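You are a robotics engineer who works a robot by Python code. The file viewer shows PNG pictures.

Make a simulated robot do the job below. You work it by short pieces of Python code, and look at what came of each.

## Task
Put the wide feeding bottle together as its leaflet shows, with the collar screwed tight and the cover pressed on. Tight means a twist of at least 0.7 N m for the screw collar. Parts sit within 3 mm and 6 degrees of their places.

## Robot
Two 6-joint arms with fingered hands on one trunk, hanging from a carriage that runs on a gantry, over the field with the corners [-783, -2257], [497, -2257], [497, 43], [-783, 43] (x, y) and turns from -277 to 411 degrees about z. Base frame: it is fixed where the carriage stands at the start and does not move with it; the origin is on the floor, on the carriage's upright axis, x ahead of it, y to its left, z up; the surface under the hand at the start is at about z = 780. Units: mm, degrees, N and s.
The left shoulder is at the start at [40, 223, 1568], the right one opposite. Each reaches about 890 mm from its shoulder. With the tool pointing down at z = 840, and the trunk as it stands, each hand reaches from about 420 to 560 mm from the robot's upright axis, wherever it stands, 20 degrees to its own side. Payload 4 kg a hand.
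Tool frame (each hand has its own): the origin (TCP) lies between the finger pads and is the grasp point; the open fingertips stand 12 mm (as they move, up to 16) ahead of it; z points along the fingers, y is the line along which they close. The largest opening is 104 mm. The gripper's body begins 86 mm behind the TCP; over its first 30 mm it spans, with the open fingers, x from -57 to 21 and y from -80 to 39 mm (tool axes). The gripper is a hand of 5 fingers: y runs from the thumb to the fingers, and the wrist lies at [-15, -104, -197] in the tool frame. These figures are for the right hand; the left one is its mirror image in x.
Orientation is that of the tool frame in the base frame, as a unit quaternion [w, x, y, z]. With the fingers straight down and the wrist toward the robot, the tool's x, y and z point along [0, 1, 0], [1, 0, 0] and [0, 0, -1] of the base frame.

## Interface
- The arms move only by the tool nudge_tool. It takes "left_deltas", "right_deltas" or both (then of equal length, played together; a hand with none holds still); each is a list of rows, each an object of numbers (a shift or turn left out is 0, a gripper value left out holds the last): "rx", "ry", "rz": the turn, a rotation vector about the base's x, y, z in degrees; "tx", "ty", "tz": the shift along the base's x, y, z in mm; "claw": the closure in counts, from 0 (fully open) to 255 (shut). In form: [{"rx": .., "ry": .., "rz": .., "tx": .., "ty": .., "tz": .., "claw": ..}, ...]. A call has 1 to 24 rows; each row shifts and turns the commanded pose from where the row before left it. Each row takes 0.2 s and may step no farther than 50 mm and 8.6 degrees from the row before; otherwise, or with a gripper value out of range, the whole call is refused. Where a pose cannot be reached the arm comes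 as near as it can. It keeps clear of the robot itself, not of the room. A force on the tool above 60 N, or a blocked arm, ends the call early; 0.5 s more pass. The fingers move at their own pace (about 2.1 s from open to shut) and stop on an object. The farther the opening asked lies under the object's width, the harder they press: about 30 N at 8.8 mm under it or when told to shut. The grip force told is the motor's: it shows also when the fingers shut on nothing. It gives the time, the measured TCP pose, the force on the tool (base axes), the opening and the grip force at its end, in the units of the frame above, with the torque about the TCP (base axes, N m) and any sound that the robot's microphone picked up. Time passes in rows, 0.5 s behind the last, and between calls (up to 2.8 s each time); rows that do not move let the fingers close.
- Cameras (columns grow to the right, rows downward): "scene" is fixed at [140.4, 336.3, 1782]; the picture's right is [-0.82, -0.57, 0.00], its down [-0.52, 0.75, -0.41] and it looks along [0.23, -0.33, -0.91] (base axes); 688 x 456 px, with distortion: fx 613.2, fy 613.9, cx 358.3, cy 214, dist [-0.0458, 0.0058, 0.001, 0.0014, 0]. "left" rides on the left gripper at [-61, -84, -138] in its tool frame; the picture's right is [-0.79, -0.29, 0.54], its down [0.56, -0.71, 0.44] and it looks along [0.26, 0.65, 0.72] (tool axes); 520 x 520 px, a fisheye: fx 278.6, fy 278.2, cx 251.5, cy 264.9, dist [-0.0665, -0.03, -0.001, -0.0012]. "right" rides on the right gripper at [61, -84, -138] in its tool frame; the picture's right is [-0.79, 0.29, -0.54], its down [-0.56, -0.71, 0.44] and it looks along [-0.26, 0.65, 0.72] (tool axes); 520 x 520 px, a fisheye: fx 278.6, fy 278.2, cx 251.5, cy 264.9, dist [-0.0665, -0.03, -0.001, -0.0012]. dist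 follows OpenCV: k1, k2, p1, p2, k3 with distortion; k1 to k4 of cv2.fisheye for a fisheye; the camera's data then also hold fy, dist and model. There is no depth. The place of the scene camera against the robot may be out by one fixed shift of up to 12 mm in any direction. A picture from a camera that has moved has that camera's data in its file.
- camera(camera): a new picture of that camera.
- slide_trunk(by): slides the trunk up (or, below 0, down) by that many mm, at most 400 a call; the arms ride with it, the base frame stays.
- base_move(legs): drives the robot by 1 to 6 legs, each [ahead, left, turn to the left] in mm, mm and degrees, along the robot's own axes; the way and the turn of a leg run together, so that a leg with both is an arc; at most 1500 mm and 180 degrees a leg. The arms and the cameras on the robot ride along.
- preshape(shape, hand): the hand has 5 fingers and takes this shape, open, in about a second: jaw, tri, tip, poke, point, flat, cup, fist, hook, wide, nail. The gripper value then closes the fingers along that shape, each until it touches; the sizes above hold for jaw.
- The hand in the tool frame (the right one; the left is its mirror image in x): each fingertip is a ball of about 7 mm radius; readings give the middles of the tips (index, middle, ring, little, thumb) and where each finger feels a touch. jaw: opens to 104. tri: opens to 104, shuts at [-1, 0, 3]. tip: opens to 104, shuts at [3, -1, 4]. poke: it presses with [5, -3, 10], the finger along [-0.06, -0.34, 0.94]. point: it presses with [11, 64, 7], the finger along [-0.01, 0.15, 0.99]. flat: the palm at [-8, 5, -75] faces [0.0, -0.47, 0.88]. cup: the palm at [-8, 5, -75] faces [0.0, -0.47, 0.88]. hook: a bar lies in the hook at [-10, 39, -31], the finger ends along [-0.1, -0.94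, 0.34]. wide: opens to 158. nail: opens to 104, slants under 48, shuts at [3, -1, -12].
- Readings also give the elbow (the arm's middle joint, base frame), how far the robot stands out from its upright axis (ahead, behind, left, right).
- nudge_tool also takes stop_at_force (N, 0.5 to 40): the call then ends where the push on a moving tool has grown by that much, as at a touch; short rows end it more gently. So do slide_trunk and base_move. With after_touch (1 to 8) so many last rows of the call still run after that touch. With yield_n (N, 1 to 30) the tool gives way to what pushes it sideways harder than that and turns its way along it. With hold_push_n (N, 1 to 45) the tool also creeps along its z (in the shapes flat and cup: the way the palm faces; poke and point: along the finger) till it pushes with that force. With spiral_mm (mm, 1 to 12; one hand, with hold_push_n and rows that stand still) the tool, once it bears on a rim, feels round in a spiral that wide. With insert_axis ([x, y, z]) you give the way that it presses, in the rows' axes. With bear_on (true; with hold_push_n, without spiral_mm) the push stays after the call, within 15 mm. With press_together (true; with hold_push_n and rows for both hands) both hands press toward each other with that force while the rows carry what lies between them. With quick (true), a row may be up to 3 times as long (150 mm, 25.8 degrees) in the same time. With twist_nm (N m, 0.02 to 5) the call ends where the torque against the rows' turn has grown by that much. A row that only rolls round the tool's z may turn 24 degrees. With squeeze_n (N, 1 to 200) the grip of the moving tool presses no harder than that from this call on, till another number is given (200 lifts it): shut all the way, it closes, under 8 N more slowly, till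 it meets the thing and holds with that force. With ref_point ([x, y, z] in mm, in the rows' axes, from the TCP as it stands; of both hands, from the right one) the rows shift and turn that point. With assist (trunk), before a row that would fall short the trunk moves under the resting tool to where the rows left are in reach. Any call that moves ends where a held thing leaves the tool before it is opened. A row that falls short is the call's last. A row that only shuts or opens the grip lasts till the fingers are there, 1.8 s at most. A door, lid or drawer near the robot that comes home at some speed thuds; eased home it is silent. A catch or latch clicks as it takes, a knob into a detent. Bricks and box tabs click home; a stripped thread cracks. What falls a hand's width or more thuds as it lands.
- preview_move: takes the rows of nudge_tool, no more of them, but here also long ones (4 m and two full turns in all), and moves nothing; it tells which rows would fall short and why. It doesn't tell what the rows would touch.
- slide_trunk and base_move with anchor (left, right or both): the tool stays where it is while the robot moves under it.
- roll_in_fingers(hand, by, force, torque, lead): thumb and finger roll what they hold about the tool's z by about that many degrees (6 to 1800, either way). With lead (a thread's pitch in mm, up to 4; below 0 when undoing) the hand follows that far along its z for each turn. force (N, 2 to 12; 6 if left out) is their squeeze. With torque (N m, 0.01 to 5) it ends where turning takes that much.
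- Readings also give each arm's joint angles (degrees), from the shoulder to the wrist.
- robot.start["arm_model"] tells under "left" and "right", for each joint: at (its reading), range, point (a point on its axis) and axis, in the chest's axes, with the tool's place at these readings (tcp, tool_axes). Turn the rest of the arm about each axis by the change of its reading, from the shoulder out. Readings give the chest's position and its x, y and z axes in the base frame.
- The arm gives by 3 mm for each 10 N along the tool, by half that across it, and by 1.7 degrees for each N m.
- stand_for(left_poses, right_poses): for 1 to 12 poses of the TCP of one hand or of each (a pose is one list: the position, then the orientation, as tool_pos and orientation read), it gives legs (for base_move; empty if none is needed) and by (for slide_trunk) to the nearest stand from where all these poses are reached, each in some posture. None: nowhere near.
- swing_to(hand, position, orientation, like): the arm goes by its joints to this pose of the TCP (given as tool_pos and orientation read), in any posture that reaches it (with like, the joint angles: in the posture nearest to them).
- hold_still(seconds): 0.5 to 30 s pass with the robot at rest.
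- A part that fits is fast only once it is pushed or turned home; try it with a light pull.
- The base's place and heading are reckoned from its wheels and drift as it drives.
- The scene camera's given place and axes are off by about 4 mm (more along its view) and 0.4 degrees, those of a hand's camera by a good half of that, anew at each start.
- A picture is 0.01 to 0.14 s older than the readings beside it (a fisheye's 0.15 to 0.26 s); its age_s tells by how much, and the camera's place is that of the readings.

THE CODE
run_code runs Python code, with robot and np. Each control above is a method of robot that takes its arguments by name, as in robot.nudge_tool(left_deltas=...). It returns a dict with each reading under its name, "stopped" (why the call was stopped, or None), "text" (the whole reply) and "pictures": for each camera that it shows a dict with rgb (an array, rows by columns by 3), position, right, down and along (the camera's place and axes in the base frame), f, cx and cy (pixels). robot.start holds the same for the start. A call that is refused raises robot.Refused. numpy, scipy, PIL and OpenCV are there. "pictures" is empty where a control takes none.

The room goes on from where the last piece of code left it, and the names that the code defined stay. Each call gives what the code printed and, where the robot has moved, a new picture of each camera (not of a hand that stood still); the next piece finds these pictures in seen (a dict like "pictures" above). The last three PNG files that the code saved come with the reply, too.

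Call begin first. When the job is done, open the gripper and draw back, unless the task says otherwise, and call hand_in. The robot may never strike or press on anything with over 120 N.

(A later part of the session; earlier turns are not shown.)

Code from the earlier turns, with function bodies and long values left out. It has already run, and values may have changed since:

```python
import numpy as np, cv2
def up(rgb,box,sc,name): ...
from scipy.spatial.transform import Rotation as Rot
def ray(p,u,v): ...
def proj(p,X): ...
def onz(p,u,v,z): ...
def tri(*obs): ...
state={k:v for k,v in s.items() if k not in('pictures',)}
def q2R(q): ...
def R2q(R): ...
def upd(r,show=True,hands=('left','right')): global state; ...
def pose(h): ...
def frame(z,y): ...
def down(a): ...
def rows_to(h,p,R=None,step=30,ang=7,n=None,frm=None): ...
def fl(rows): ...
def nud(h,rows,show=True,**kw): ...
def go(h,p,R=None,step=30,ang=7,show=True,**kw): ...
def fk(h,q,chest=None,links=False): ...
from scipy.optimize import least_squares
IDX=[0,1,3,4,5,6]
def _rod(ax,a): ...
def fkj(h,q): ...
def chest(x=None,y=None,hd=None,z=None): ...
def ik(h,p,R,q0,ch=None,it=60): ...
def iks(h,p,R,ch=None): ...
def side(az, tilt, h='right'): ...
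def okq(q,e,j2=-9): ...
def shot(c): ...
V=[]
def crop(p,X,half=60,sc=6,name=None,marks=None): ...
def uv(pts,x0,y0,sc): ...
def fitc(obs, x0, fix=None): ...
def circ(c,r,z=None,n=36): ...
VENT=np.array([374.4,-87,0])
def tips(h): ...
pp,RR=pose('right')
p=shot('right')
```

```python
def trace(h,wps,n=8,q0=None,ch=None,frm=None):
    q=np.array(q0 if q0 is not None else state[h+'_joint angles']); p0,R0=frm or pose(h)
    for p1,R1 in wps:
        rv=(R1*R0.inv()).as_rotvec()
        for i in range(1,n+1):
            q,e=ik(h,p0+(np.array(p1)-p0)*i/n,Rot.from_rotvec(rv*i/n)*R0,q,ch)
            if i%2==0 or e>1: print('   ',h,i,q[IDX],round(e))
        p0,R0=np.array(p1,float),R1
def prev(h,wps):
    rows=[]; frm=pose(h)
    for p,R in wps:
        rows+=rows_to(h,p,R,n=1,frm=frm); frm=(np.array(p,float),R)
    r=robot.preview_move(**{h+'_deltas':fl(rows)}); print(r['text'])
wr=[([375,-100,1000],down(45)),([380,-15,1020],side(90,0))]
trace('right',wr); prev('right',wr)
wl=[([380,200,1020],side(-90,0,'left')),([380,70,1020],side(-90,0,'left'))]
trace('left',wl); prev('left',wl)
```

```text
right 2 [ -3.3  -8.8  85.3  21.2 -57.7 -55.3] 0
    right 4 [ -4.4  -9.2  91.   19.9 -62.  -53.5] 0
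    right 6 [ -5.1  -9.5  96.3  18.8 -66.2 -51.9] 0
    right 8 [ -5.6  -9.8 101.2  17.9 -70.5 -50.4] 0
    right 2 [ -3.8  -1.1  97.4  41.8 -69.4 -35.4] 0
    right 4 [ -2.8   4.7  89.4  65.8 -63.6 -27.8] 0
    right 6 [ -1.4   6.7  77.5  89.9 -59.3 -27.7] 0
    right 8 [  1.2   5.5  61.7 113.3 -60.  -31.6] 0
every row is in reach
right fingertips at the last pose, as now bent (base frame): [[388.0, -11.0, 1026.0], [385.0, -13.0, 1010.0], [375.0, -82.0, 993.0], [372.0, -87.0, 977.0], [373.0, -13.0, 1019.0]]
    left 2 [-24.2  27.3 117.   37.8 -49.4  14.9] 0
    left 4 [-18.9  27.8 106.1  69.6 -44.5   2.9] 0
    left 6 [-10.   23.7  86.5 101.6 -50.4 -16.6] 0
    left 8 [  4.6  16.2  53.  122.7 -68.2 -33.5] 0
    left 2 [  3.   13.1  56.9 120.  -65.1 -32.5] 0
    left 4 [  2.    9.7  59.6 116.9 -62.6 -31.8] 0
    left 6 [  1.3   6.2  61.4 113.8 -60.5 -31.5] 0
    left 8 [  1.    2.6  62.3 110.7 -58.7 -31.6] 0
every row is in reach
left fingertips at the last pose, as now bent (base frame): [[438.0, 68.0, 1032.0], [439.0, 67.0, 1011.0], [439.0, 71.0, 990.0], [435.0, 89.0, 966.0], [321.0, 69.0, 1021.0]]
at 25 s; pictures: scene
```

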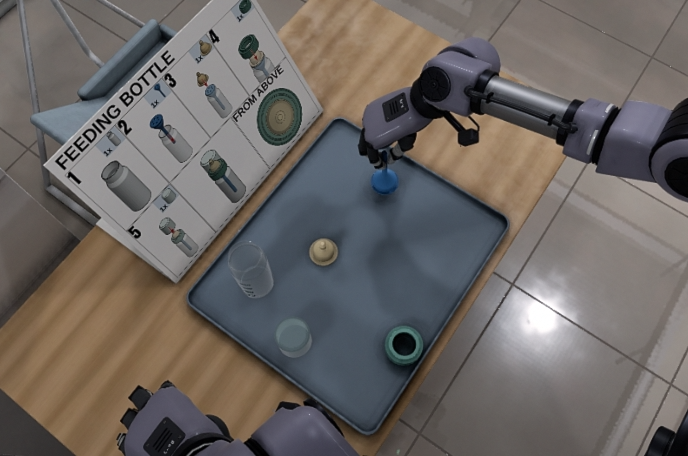

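```python
r=go('right',[375,-110,980],down(45),show=False)
r=upd(robot.preshape(shape='tri',hand='left'),False)
Lb=[]
BT=np.array([465,175,895.])
r=go('left',[400,290,980],down(-15)); Lb.append(shot('left'))
r=go('left',[520,260,970],down(-70)); Lb.append(shot('left'))
r=go('left',[440,200,975],down(-35)); Lb.append(shot('left'))
for i,n in enumerate('abc'): crop(Lb[i],BT-[0,0,40],80,6,n+'.png')
```

```text
t 28.3 stopped: None
  left [402.2, 289.9, 982.2] [-0.002, 0.793, 0.609, -0.003] F [0.3, 0.8, -0.4] T [-0.03, 0.02, 0.01] open 103.6 grip 0.1 J [-5.8, 1.3, 0.0, 95.6, 12.2, -54.7, -18.4]
   right_touch : [[2.9, 5.9, 3.6], [-5.7, 4.7, 3.8], None, None, [-0.4, -0.9, 3.3]]
   left joints allow a turn about the tool's z of : [160.0, -50.0]
t 30.6 stopped: None
  left [518.6, 259.2, 970.1] [0.002, 0.985, 0.171, -0.001] F [-0.4, 1.0, 0.3] T [0.03, -0.02, -0.01] open 103.6 grip 0.1 J [32.9, 5.1, 0.0, 45.0, 42.5, -70.9, -84.6]
   right_touch : [[3.9, 6.0, 3.9], [-5.5, 3.9, 3.8], None, None, [-0.2, -0.9, 2.9]]
   left joints allow a turn about the tool's z of : [10.0, -100.0]
t 32.2 stopped: None
  left [438.7, 201.9, 974.6] [0.001, 0.887, 0.462, 0.003] F [0.4, 0.0, -0.7] T [0.03, 0.02, -0.01] open 103.6 grip 0.1 J [3.5, -6.8, 0.0, 85.9, 16.5, -59.4, -41.1]
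   right_touch : [[3.0, 6.0, 4.2], [-6.4, 4.5, 4.1], None, None, [0.1, -1.2, 3.2]]
   left joints allow a turn about the tool's z of : [100.0, -10.0]
a.png origin 277 159 scale 6
b.png origin 278 183 scale 6
c.png origin 231 242 scale 6
at 32 s; pictures: scene, right, left, a.png, b.png, c.png
```

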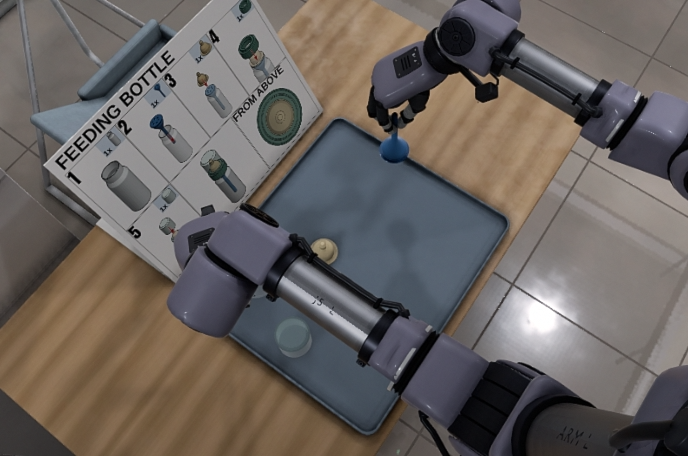

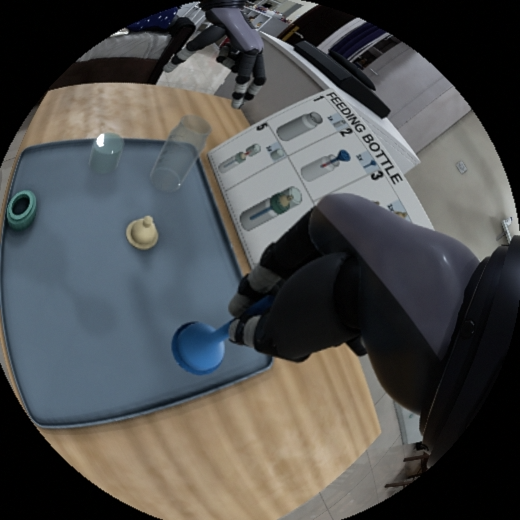

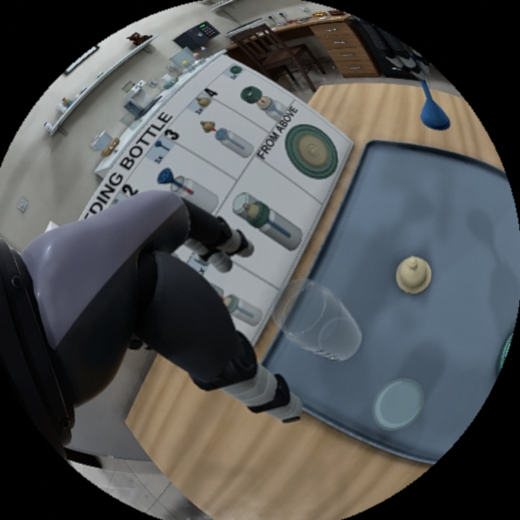

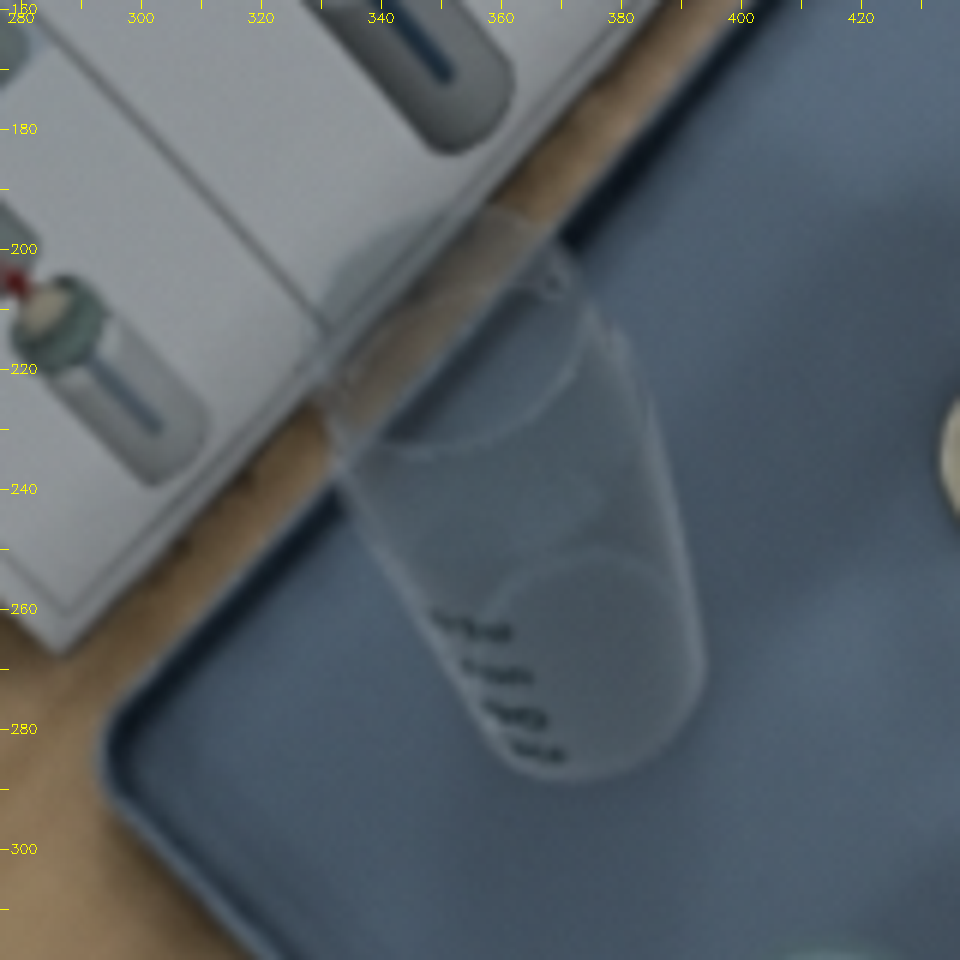

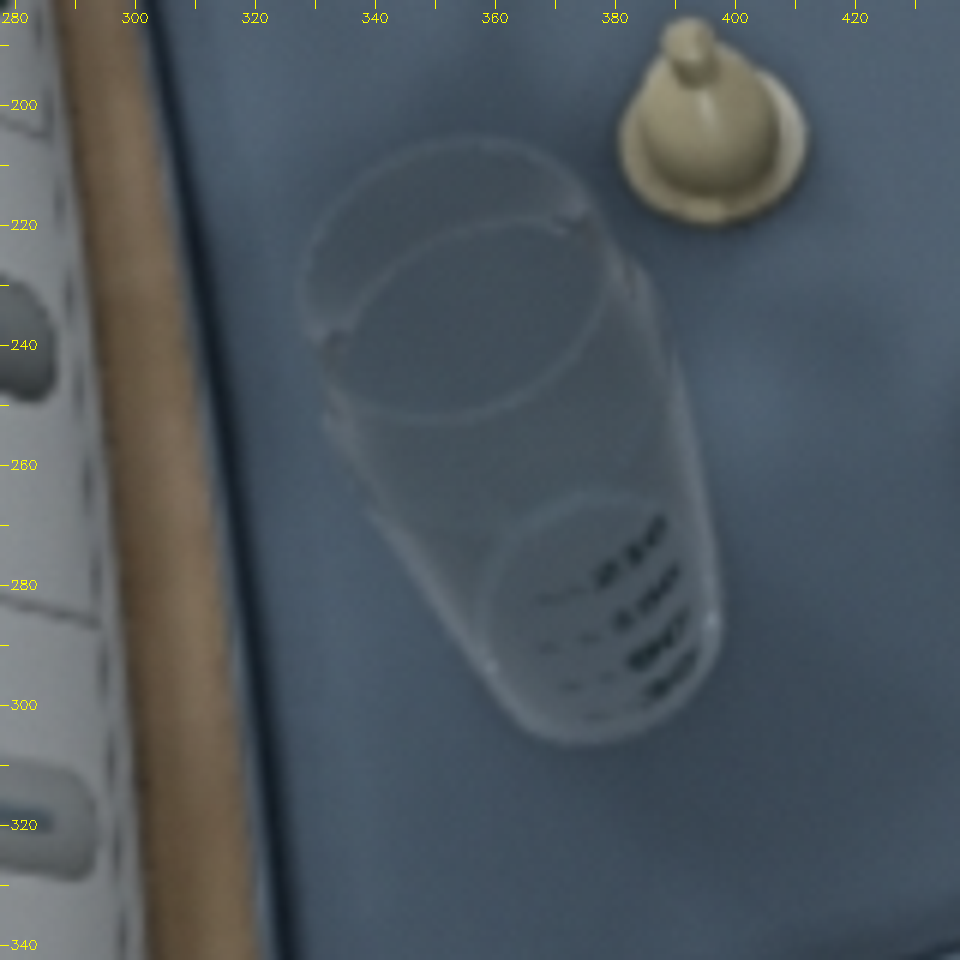

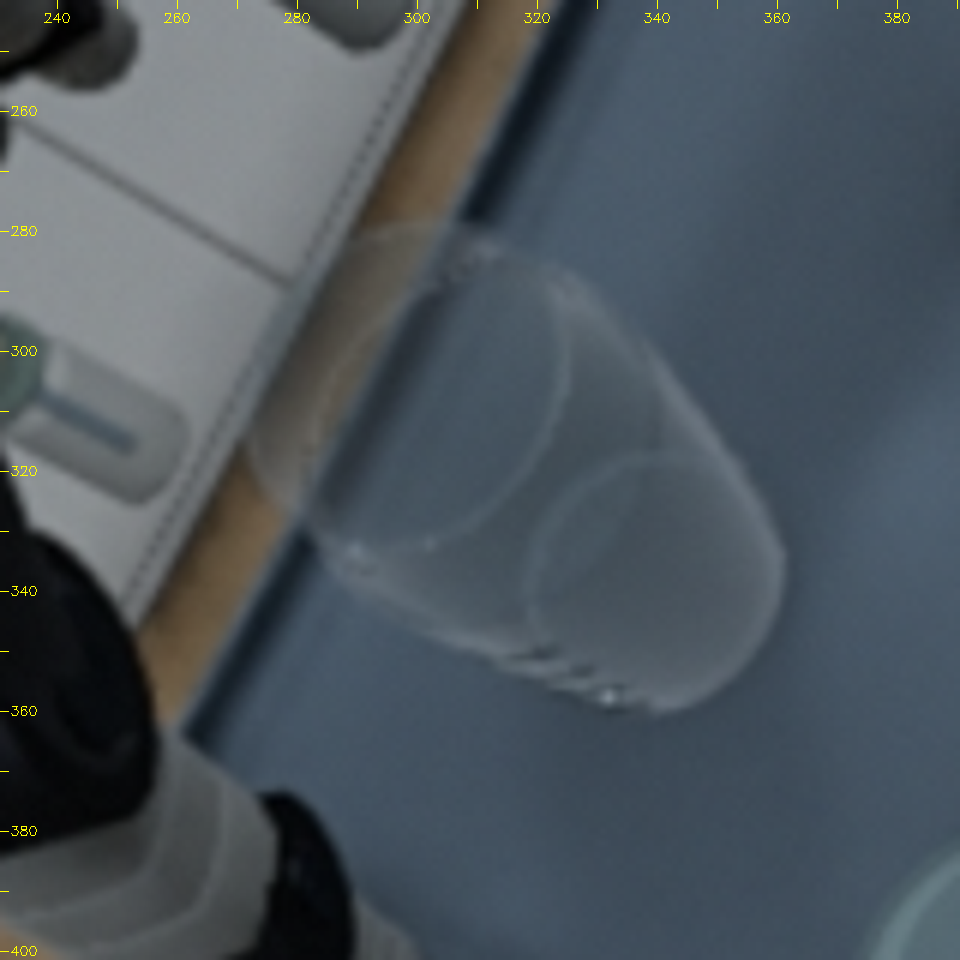

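```python
rim=[(Lb[0],uv([(420,455),(500,437),(560,385),(585,330),(550,240),(480,207),(400,228),(335,290),(318,370)],277,159,6)),
(Lb[1],uv([(305,280),(345,200),(410,152),(480,140),(550,165),(608,280),(570,355),(500,405),(430,420),(360,405)],278,183,6)),
(Lb[2],uv([(250,430),(400,225),(460,228),(568,365),(540,450),(490,510),(430,543),(280,500)],231,242,6))]
print(fitc(rim,[465,175,900,24]))
for o in rim: print(fitc([o],[465,175,900,24],{2:905}))
foot=[(Lb[0],uv([(705,680),(680,730),(630,768),(570,780),(520,765)],277,159,6)),(Lb[1],uv([(722,640),(690,700),(640,733),(580,745),(530,725)],278,183,6)),(Lb[2],uv([(786,570),(770,635),(720,692),(660,712)],231,242,6))]
print(fitc(foot,[465,175,787,28]))
inn=[(Lb[0],uv([(490,610),(540,563),(600,548),(660,570)],277,159,6)),(Lb[1],uv([(482,600),(520,525),(590,492),(650,510)],278,183,6)),(Lb[2],uv([(528,590),(555,510),(610,465),(680,457),(545,645)],231,242,6))]
print(fitc(inn,[465,175,787,28]))
nk=[(Lb[0],uv([(360,350),(420,303),(480,285)],277,159,6)),(Lb[1],uv([(360,305),(420,252),(490,225),(540,224)],278,183,6)),(Lb[2],uv([(318,420),(345,360),(400,305)],231,242,6))]
b=fitc(rim,[465,175,900,24])[0]
print(fitc(nk,[465,175,890,24],{0:b[0],1:b[1]}))
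for i,n in enumerate('abc'): crop(Lb[i],BT-[0,0,40],80,6,n+'.png',np.vstack([circ(b,b[3]),circ(b,28,787),circ(b,28,880)]))
```

```text
(array([454.8, 172.8, 913.2,  23.9]), 0.59)
(array([461.1, 170. , 905. ,  24.5]), 0.57)
(array([455.7, 166.7, 905. ,  24.9]), 0.37)
(array([459.6, 171.2, 905. ,  25.3]), 0.28)
(array([454.1, 173.8, 792.7,  29.7]), 0.86)
(array([455.8, 172.8, 793. ,  24.3]), 0.51)
(array([454.8, 172.8, 891.8,  24.6]), 1.08)
a.png origin 277 159 scale 6
b.png origin 278 183 scale 6
c.png origin 231 242 scale 6
at 32 s; pictures: a.png, b.png, c.png
```

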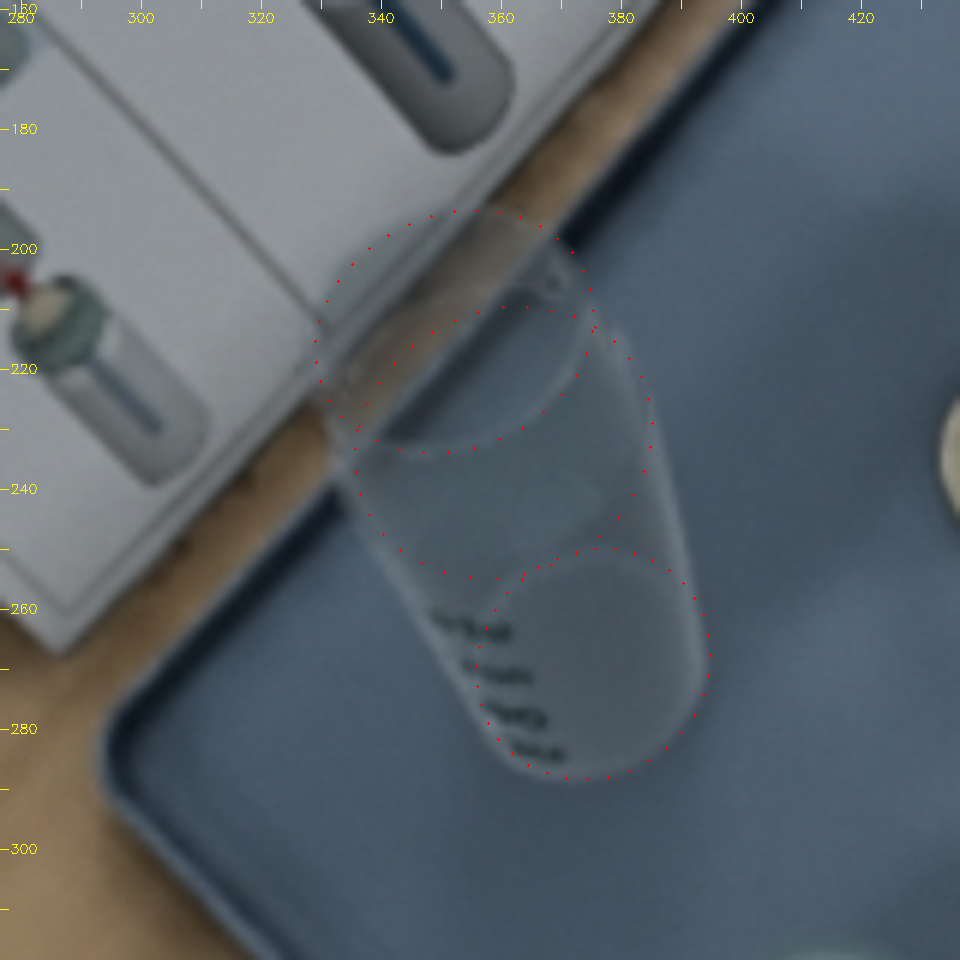

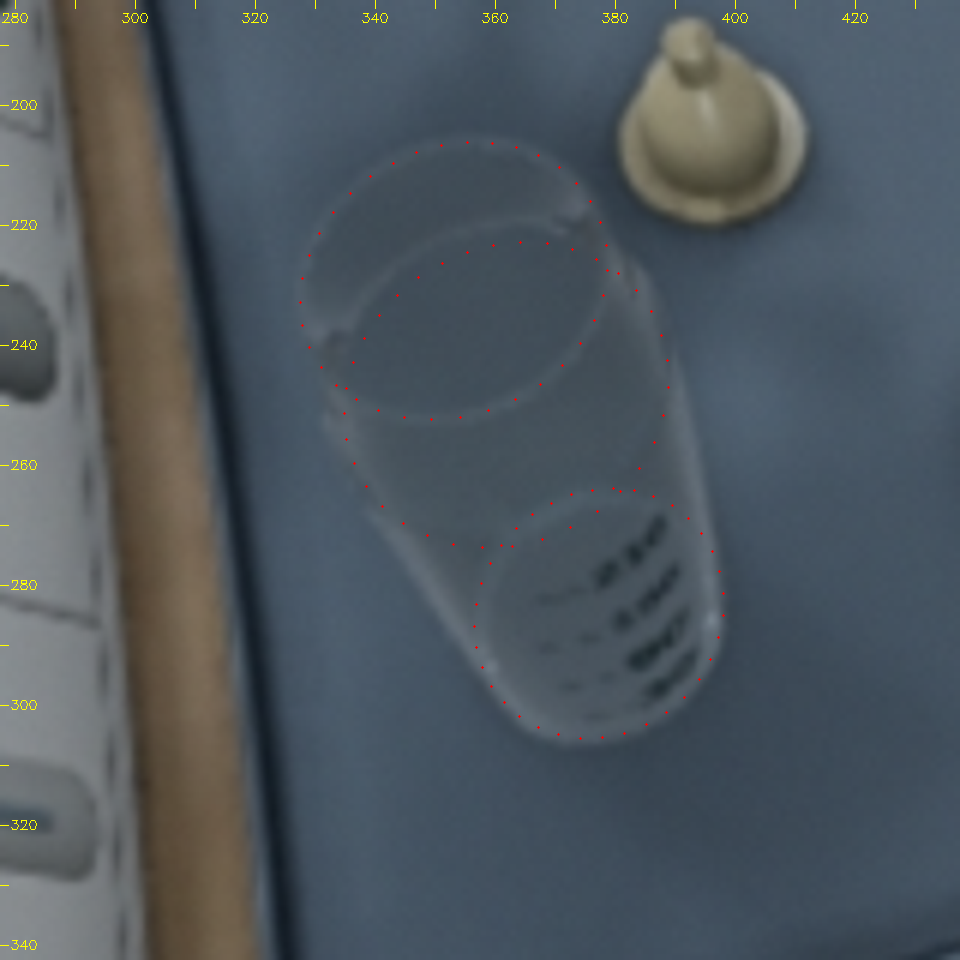

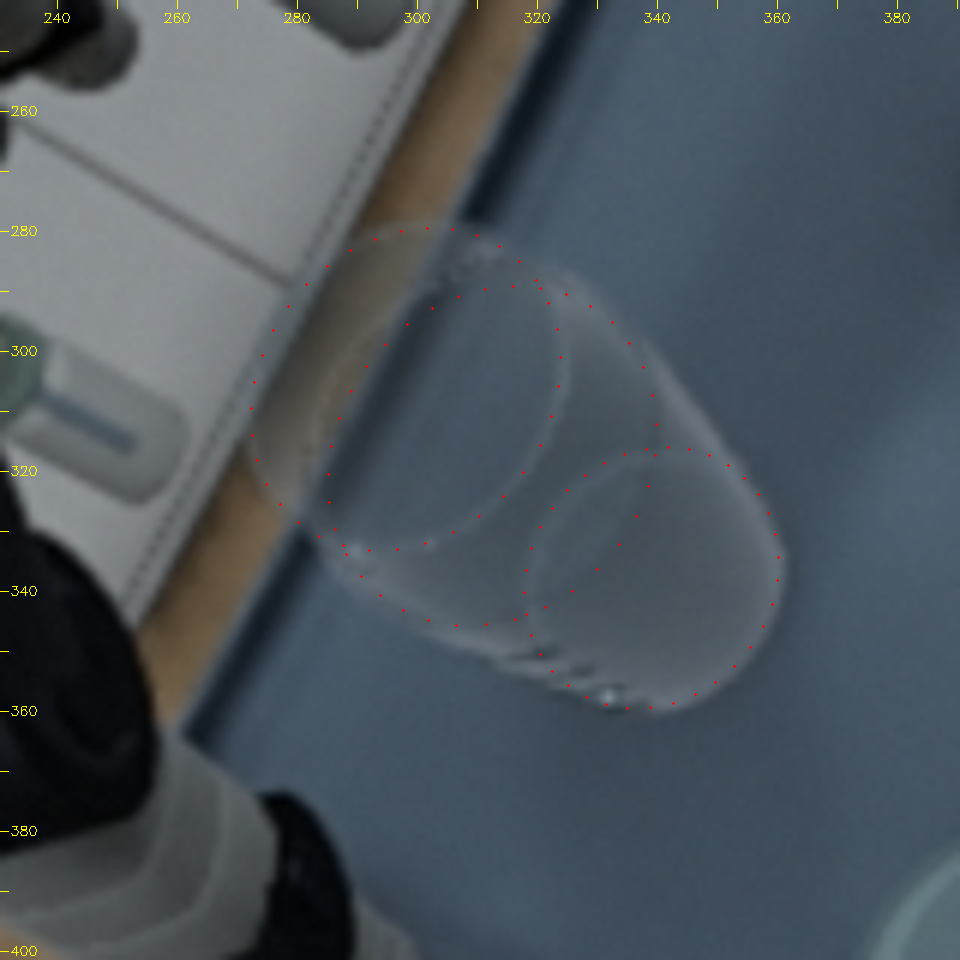

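```python
BOT=np.array([454.8,172.8,0]); 
r=go('left',[400,230,1040],down(-30),show=False)
r=go('left',[380,190,1030],side(-90,0,'left'))
r=go('right',[375,-100,1010],down(45),show=False)
r=go('right',[380,-15,1030],side(90,0),step=20,ang=5)
H=[shot('left'),shot('right'),shot('scene')]
D=np.array([380,67,1030.])
crop(H[0],D,70,6,'a.png'); crop(H[1],D,70,6,'b.png'); crop(H[2],D,70,6,'c.png');
```

```text
t 36.6 stopped: None
  left [380.7, 192.4, 1029.2] [0.502, 0.499, 0.5, -0.498] F [0.3, 0.5, -0.2] T [0.0, 0.05, 0.01] open 103.6 grip 0.0 J [2.3, 15.9, 0.0, 58.4, 122.0, -65.6, -31.1]
   right_touch : [[3.2, 5.6, 3.7], [-5.9, 4.5, 4.2], None, None, [-0.1, -0.6, 2.7]]
   left joints allow a turn about the tool's z of : [10.0, -140.0]
t 42.1 stopped: None
  right [378.9, -16.9, 1030.5] [-0.498, 0.5, 0.5, 0.502] F [-0.4, 0.5, 0.0] T [-0.03, 0.0, -0.01] open 0.1 grip 13.5 J [-0.4, 5.6, 0.0, 65.6, 112.6, -58.8, -29.5]
   right_touch : [[2.8, 8.1, 4.2], [-5.7, 4.7, 3.5], None, None, [-0.2, 0.6, 3.0]]
   right joints allow a turn about the tool's z of : [150.0, -20.0]
a.png origin 252 283 scale 6
b.png origin 127 279 scale 6
c.png origin 255 128 scale 6
at 42 s; pictures: scene, right, left, a.png, b.png, c.png
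```

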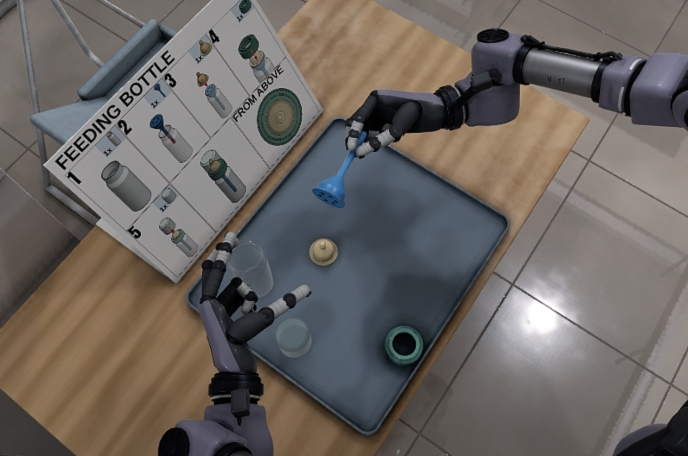

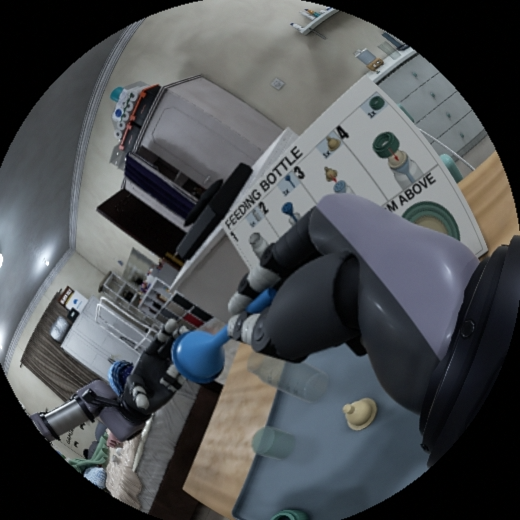

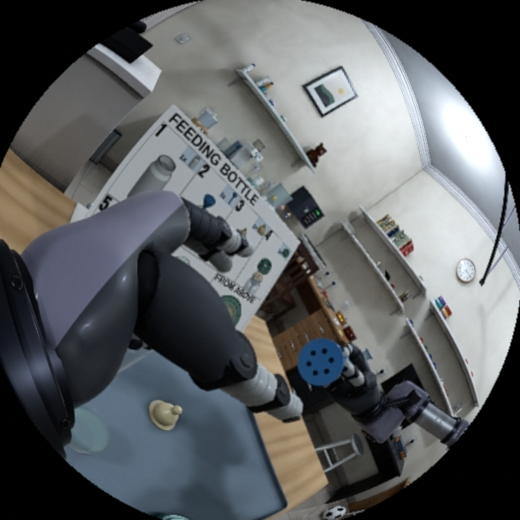

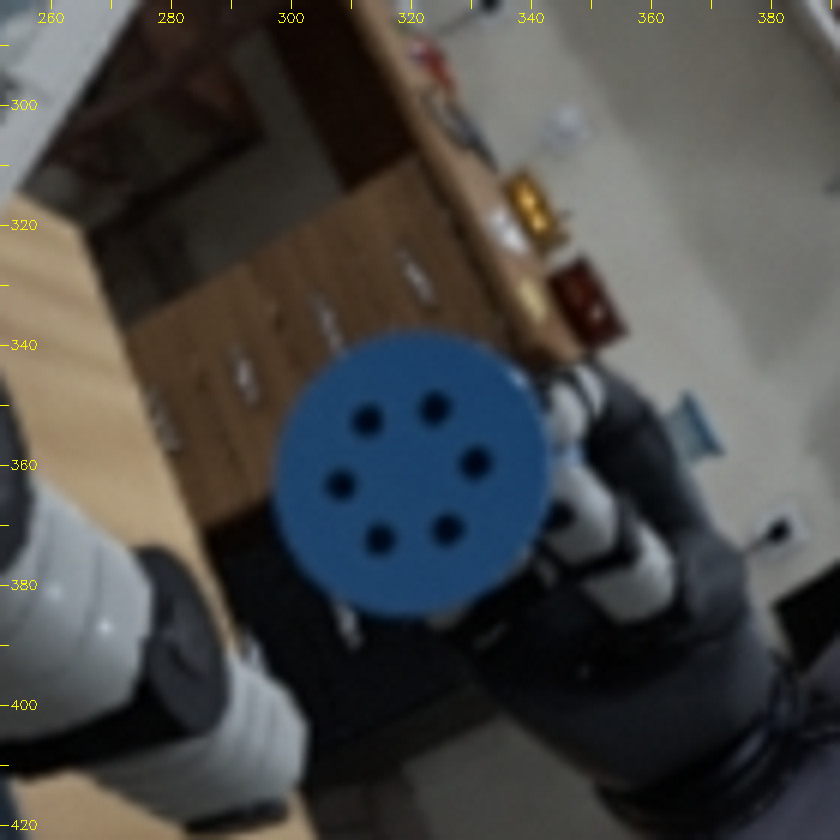

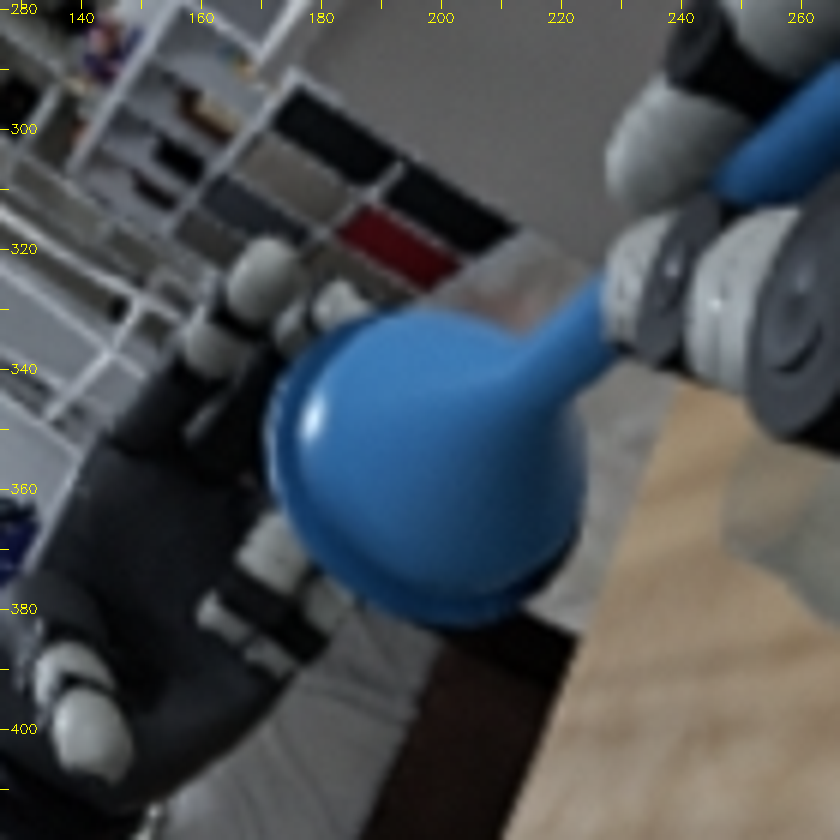

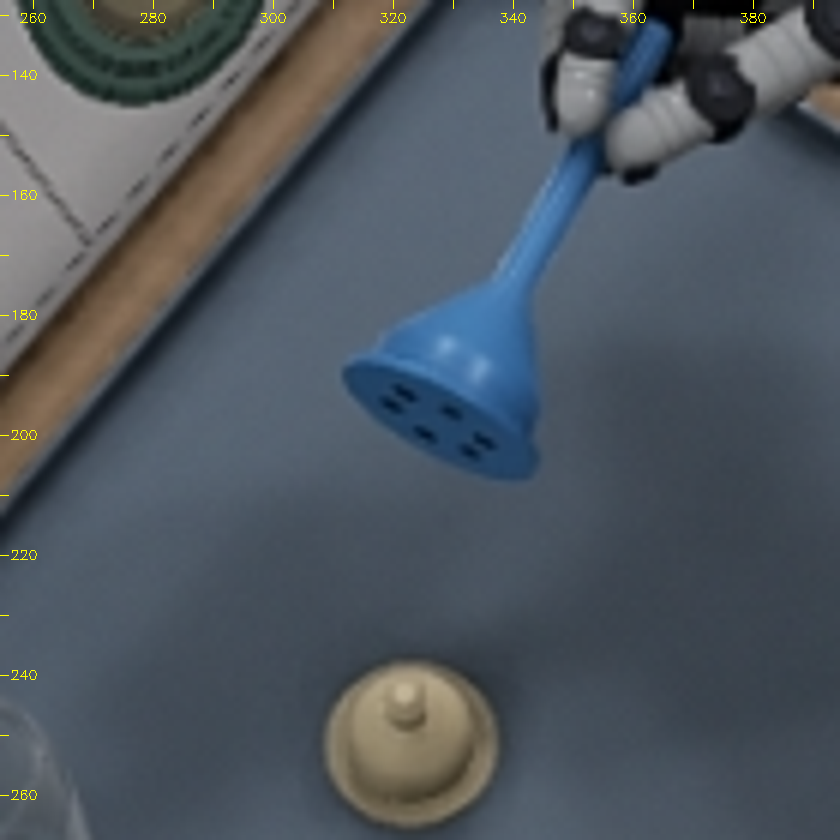

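```python
def fit3(obs,c0,n0,r0,fixr=False):
    R=[ray(p,u,v) for p,l in obs for u,v in l]; n0=np.array(n0,float)
    e1=np.cross(n0,[.3,.5,.81]); e1/=np.linalg.norm(e1); e2=np.cross(n0,e1)
    def un(x):
        n=n0+x[3]*e1+x[4]*e2; return x[:3],n/np.linalg.norm(n),(r0 if fixr else x[5])
    def f(x):
        c,n,r=un(x); return [np.linalg.norm(o+d*((c-o)@n)/(d@n)-c)-r for o,d in R]
    r=least_squares(f,list(c0)+[0,0,r0]); c,n,rr=un(r.x); return c.round(1),n.round(3),round(float(rr),1),round(float(np.std(r.fun)),2)
oL=(H[0],uv([(272,490),(300,395),(350,347),(420,328),(500,358),(552,465),(530,545),(470,600),(400,616),(320,585)],252,283,6))
oR=(H[1],uv([(265,440),(290,365),(350,320),(285,525),(350,592),(445,627),(525,605),(572,550)],127,279,6))
print(fit3([oL,oR],D,[0,1,0],24))
print(fit3([oL],D,[0,1,0],24,True),fit3([oR],D,[0,1,0],24,True))
hl=uv([(367,420),(434,409),(476,463),(447,529),(380,539),(341,485)],252,283,6)
hs=uv([(404,394),(451,411),(483,443),(470,452),(425,435),(391,405)],255,128,6)
print(tri((H[0],*np.mean(hl,0)),(H[2],*np.mean(hs,0))))
pp,RR=pose('right'); g=pp+RR.apply([-1.3,3.0,3.5]); print('grip',g)
print('ltips by right cam',tips('left'),proj(H[1],tips('left')), uv([(263,277),(338,308),(92,742)],127,279,6))
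```

```text
(array([ 373.5,   68.8, 1025.6]), array([-0.132,  0.991,  0.002]), 24.6, 1.1)
(array([ 370.7,   75.5, 1026. ]), array([-0.169,  0.984, -0.052]), 24.0, 0.12) (array([ 372.5,   61.2, 1028.6]), array([-0.133,  0.987, -0.092]), 24.0, 0.14)
(array([ 377.5,   62.4, 1022.8]), [2.6, 2.6])
grip [ 381.91915185  -13.4120383  1029.2120383 ]
ltips by right cam [[ 438.30107026  189.98091515 1039.75596898]
 [ 439.52781642  188.80779544 1018.9559958 ]
 [ 372.45227801  247.08975182 1002.14749476]
 [ 370.13966038  252.69362057  986.75079204]
 [ 319.41069212  190.09780692 1028.03742296]] [[173.08074793 325.68978549]
 [186.71844399 332.78411153]
 [166.10759095 383.50796908]
 [173.44427028 389.70872658]
 [144.54529573 405.90415211]] [(170.41666666666666, 324.75), (182.91666666666666, 329.9166666666667), (141.91666666666666, 402.25)]
at 42 s; pictures: none, as the robot has not moved
```

```python
Dc=np.array([372.3,67.5,1026.5]); Dn=np.array([-.125,.991,-.04]); Dn/=np.linalg.norm(Dn)
RL=frame(-Dn,[1,0,0])
r=nud('left',[dict(claw=70)],show=False); print(state['left_fingertips'],state['left_opening'])
r=go('left',Dc-RL.apply([1,0,28]),RL,step=20)
H2=[shot('left'),shot('right'),shot('scene')]
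def circ3(c,n,r,k=24):
    n=np.array(n,float); e1=np.cross(n,[.3,.5,.81]); e1/=np.linalg.norm(e1); e2=np.cross(n,e1); a=np.linspace(0,2*np.pi,k,endpoint=False)
    return np.array(c)+r*(np.outer(np.cos(a),e1)+np.outer(np.sin(a),e2))
M=np.vstack([circ3(Dc,Dn,24),tips('left')[[0,1,4]]])
crop(H2[0],Dc,90,5,'a.png',M); crop(H2[1],Dc,90,5,'b.png',M); crop(H2[2],Dc,70,6,'c.png',M);
```

```text
[[-10.3, 44.1, 4.1], [9.4, 43.9, 3.3], [26.4, -7.2, -54.8], [41.8, -9.5, -60.4], [-0.2, -45.8, 3.3]] 74.0
t 45.8 stopped: None
  left [371.4, 97.8, 1027.2] [0.538, 0.459, 0.521, -0.479] F [0.4, 0.2, -0.5] T [-0.02, -0.04, -0.01] open 74.0 grip 0.1 J [-4.0, 5.0, 0.0, 66.7, 119.3, -54.7, -34.0]
   right_touch : [[3.1, 7.6, 4.5], [-6.3, 5.3, 4.4], None, None, [-0.2, 0.6, 3.3]]
   left joints allow a turn about the tool's z of : [20.0, -160.0]
a.png origin 186 244 scale 5
b.png origin 107 268 scale 5
c.png origin 260 132 scale 6
at 46 s; pictures: scene, left, a.png, b.png, c.png
```

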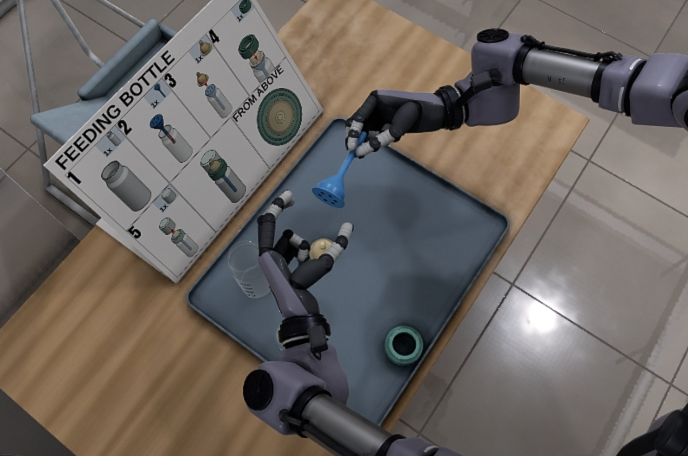

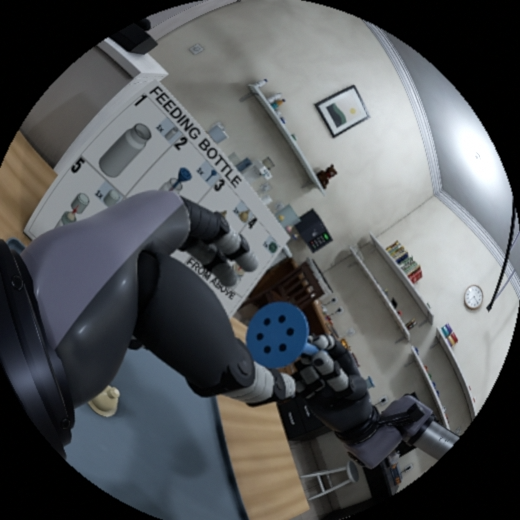

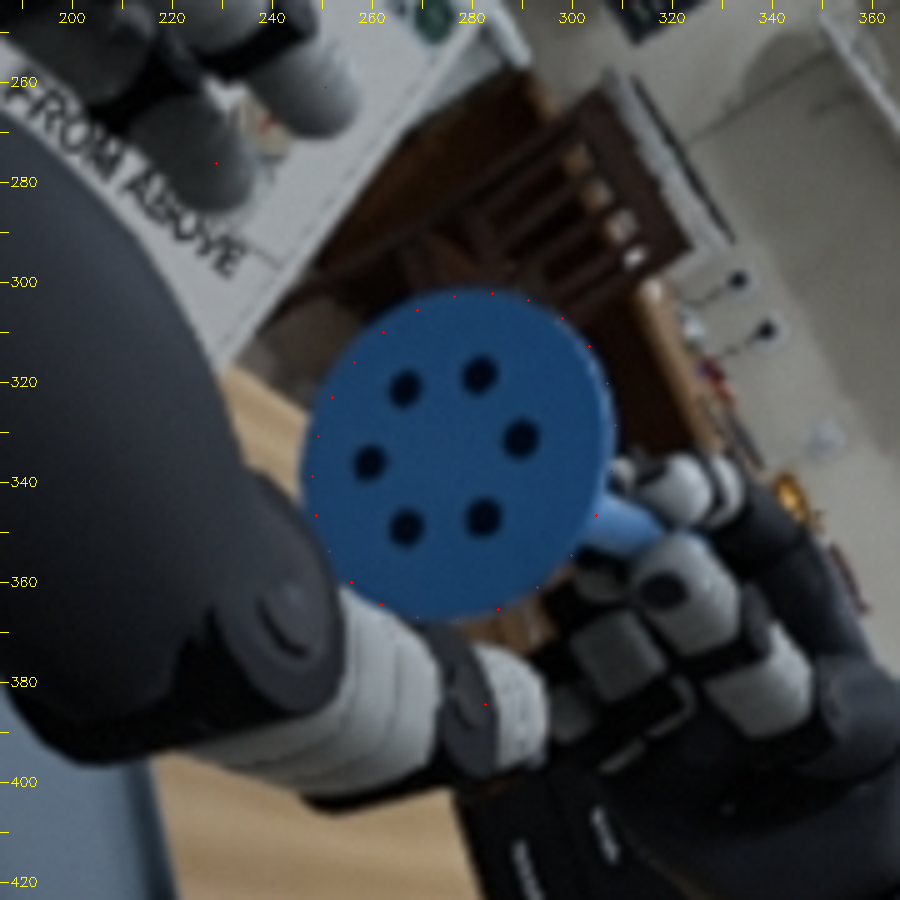

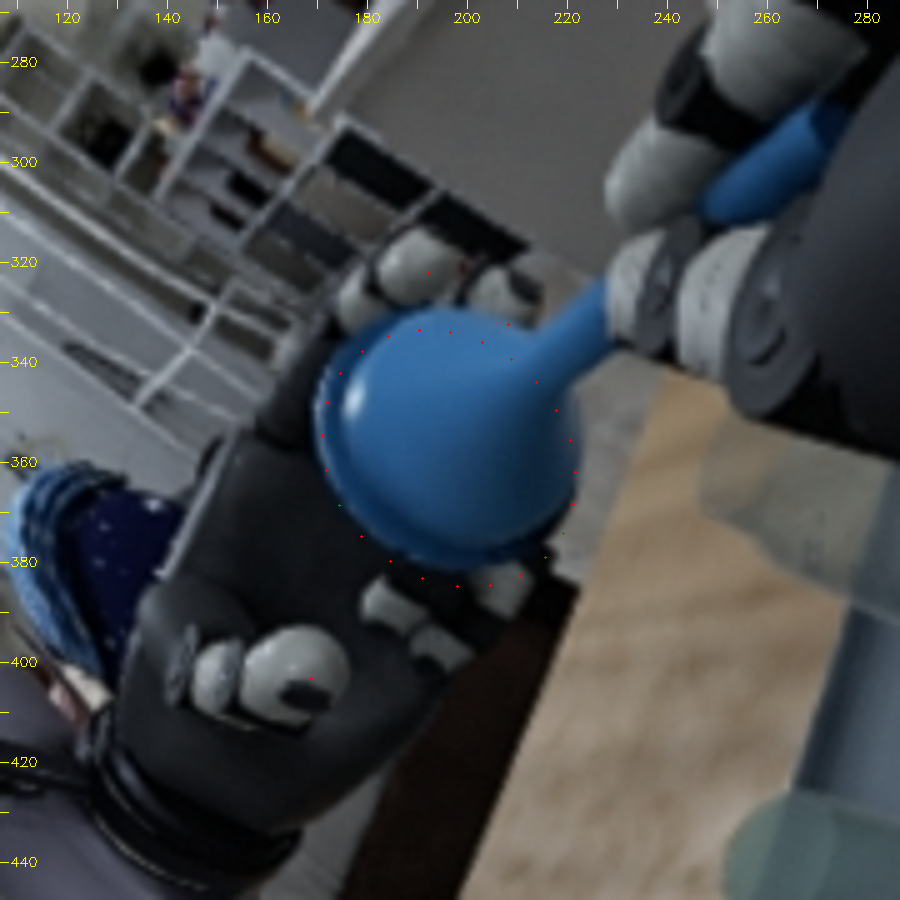

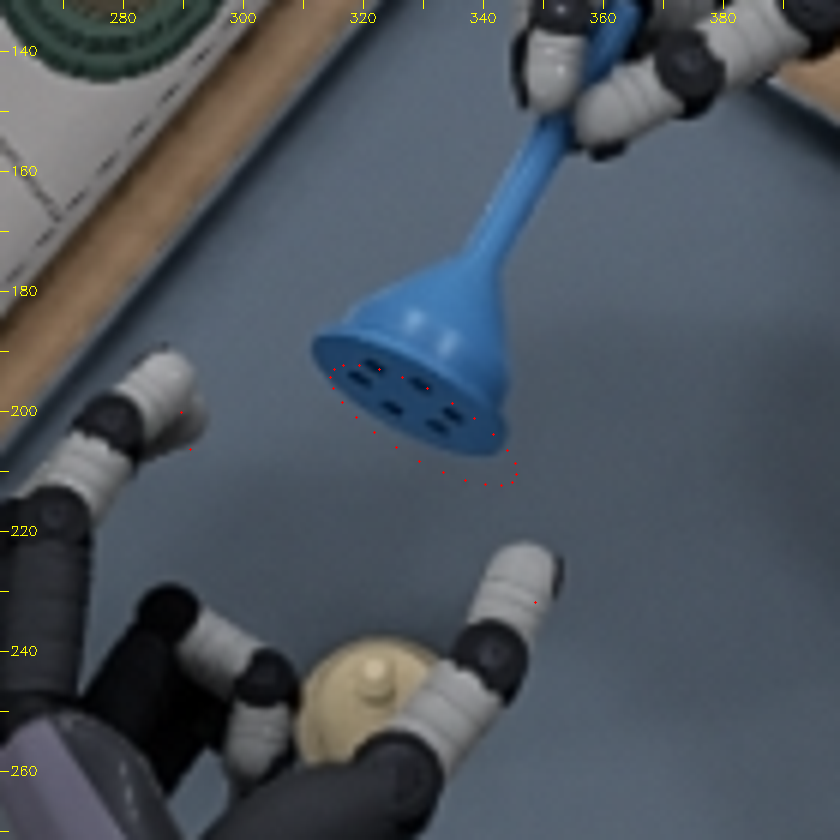

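```python
hl2=uv([(405,389),(479,374),(521,440),(484,518),(407,527),(370,463)],186,244,5)
def fitholes(obs,c0,n0,rh=None):
    n0=np.array(n0,float); e1=np.cross(n0,[.3,.5,.81]); e1/=np.linalg.norm(e1)
    def model(x):
        Rr=Rot.from_rotvec(x[3:6]); a=np.arange(6)*np.pi/3*sg
        e2=np.cross(n0,e1); return x[:3]+Rr.apply((rh or x[6])*(np.outer(np.cos(a),e1)+np.outer(np.sin(a),e2))),Rr.apply(n0)
    best=None
    for sg in (1,-1):
        for ph in range(0,360,60):
            f=lambda x: np.concatenate([(proj(p,model(x)[0])-np.array(l)).ravel() for p,l in obs])
            r=least_squares(f,list(c0)+list(n0*np.radians(ph))+[12])
            n=model(r.x)[1]
            if n@n0>0.9 and (best is None or r.cost<best[0]): best=(r.cost,r.x[:3].round(1),n.round(3),r.x[6])
    return best
print(fitholes([(H[0],hl),(H2[0],hl2)],Dc,Dn))
print(fitholes([(H2[0],hl2)],Dc,Dn,12))
oL2=(H2[0],uv([(300,470),(320,385),(380,315),(470,286),(550,310),(605,375),(614,440),(585,545),(520,600),(450,622)],186,244,5))
print(fit3([oL,oL2],Dc,Dn,24),fit3([oL2],Dc,Dn,24.5,True))
pp,RR=pose('left'); print(RR.inv().apply(Dc-pp))
```

```text
(np.float64(3.60715871993636), array([ 373.5,   67.6, 1024.4]), array([-0.173,  0.984, -0.041]), np.float64(-11.987237476844898))
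(np.float64(577.7984670659336), array([ 1089.9, -1022.1,   626.9]), array([-0.171,  0.974, -0.146]), np.float64(12.0))
(array([ 373.5,   66.6, 1024.5]), array([-0.183,  0.983, -0.018]), 24.9, 0.57) (array([ 373.6,   66.6, 1025.5]), array([-0.228,  0.974, -0.009]), 24.5, 0.16)
[ 1.82262372 -2.75836363 30.14066145]
at 46 s; pictures: none, as the robot has not moved
```

```python
Dc=np.array([374.2,67.2,1025.7]); Dn=np.array([-.16,.986,-.035]); Dn/=np.linalg.norm(Dn)
RL=frame(-Dn,[1,0,0])
def settle(h,p,R=None,tol=.7,n=2):
    for _ in range(n):
        pp,RR=pose(h)
        if np.linalg.norm(pp-p)<tol and (R is None or (R*RR.inv()).magnitude()<.008): break
        go(h,p,R,show=False)
    print(h,'at',pose(h)[0],'err',(pose(h)[0]-p).round(1))
tg=Dc-RL.apply([0,1,2.5])
r=go('left',tg,RL,step=8); settle('left',tg,RL)
r=nud('left',[dict(claw=112)],show=False); print(state['left_fingertips'],state['left_opening'])
H3=[shot('left'),shot('right'),shot('scene')]
M=np.vstack([circ3(Dc,Dn,24),tips('left')[[0,1,4]]])
crop(H3[0],Dc,70,6,'a.png',M); crop(H3[1],Dc,70,6,'b.png',M); crop(H3[2],Dc,50,9,'c.png',M);
```

```text
t 47.1 stopped: None
  left [373.1, 68.9, 1026.1] [0.549, 0.448, 0.529, -0.468] F [0.3, -0.6, -0.5] T [-0.01, 0.0, -0.01] open 74.0 grip 0.0 J [-4.6, 1.3, 0.0, 66.8, 118.7, -51.8, -36.7]
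   right_touch : [[2.6, 8.5, 4.5], [-6.3, 5.0, 3.4], None, None, [0.6, 0.2, 3.1]]
   left joints allow a turn about the tool's z of : [20.0, -160.0]
left at [ 371.6   70.2 1023.7] err [-1.2  0.7 -1.9]
[[-9.3, 36.2, 4.5], [10.5, 36.5, 4.4], [25.1, -7.0, -55.9], [41.2, -10.5, -61.9], [0.1, -37.2, 2.4]] 57.8
a.png origin 188 247 scale 6
b.png origin 128 287 scale 6
c.png origin 279 151 scale 9
at 49 s; pictures: scene, left, a.png, b.png, c.png
```

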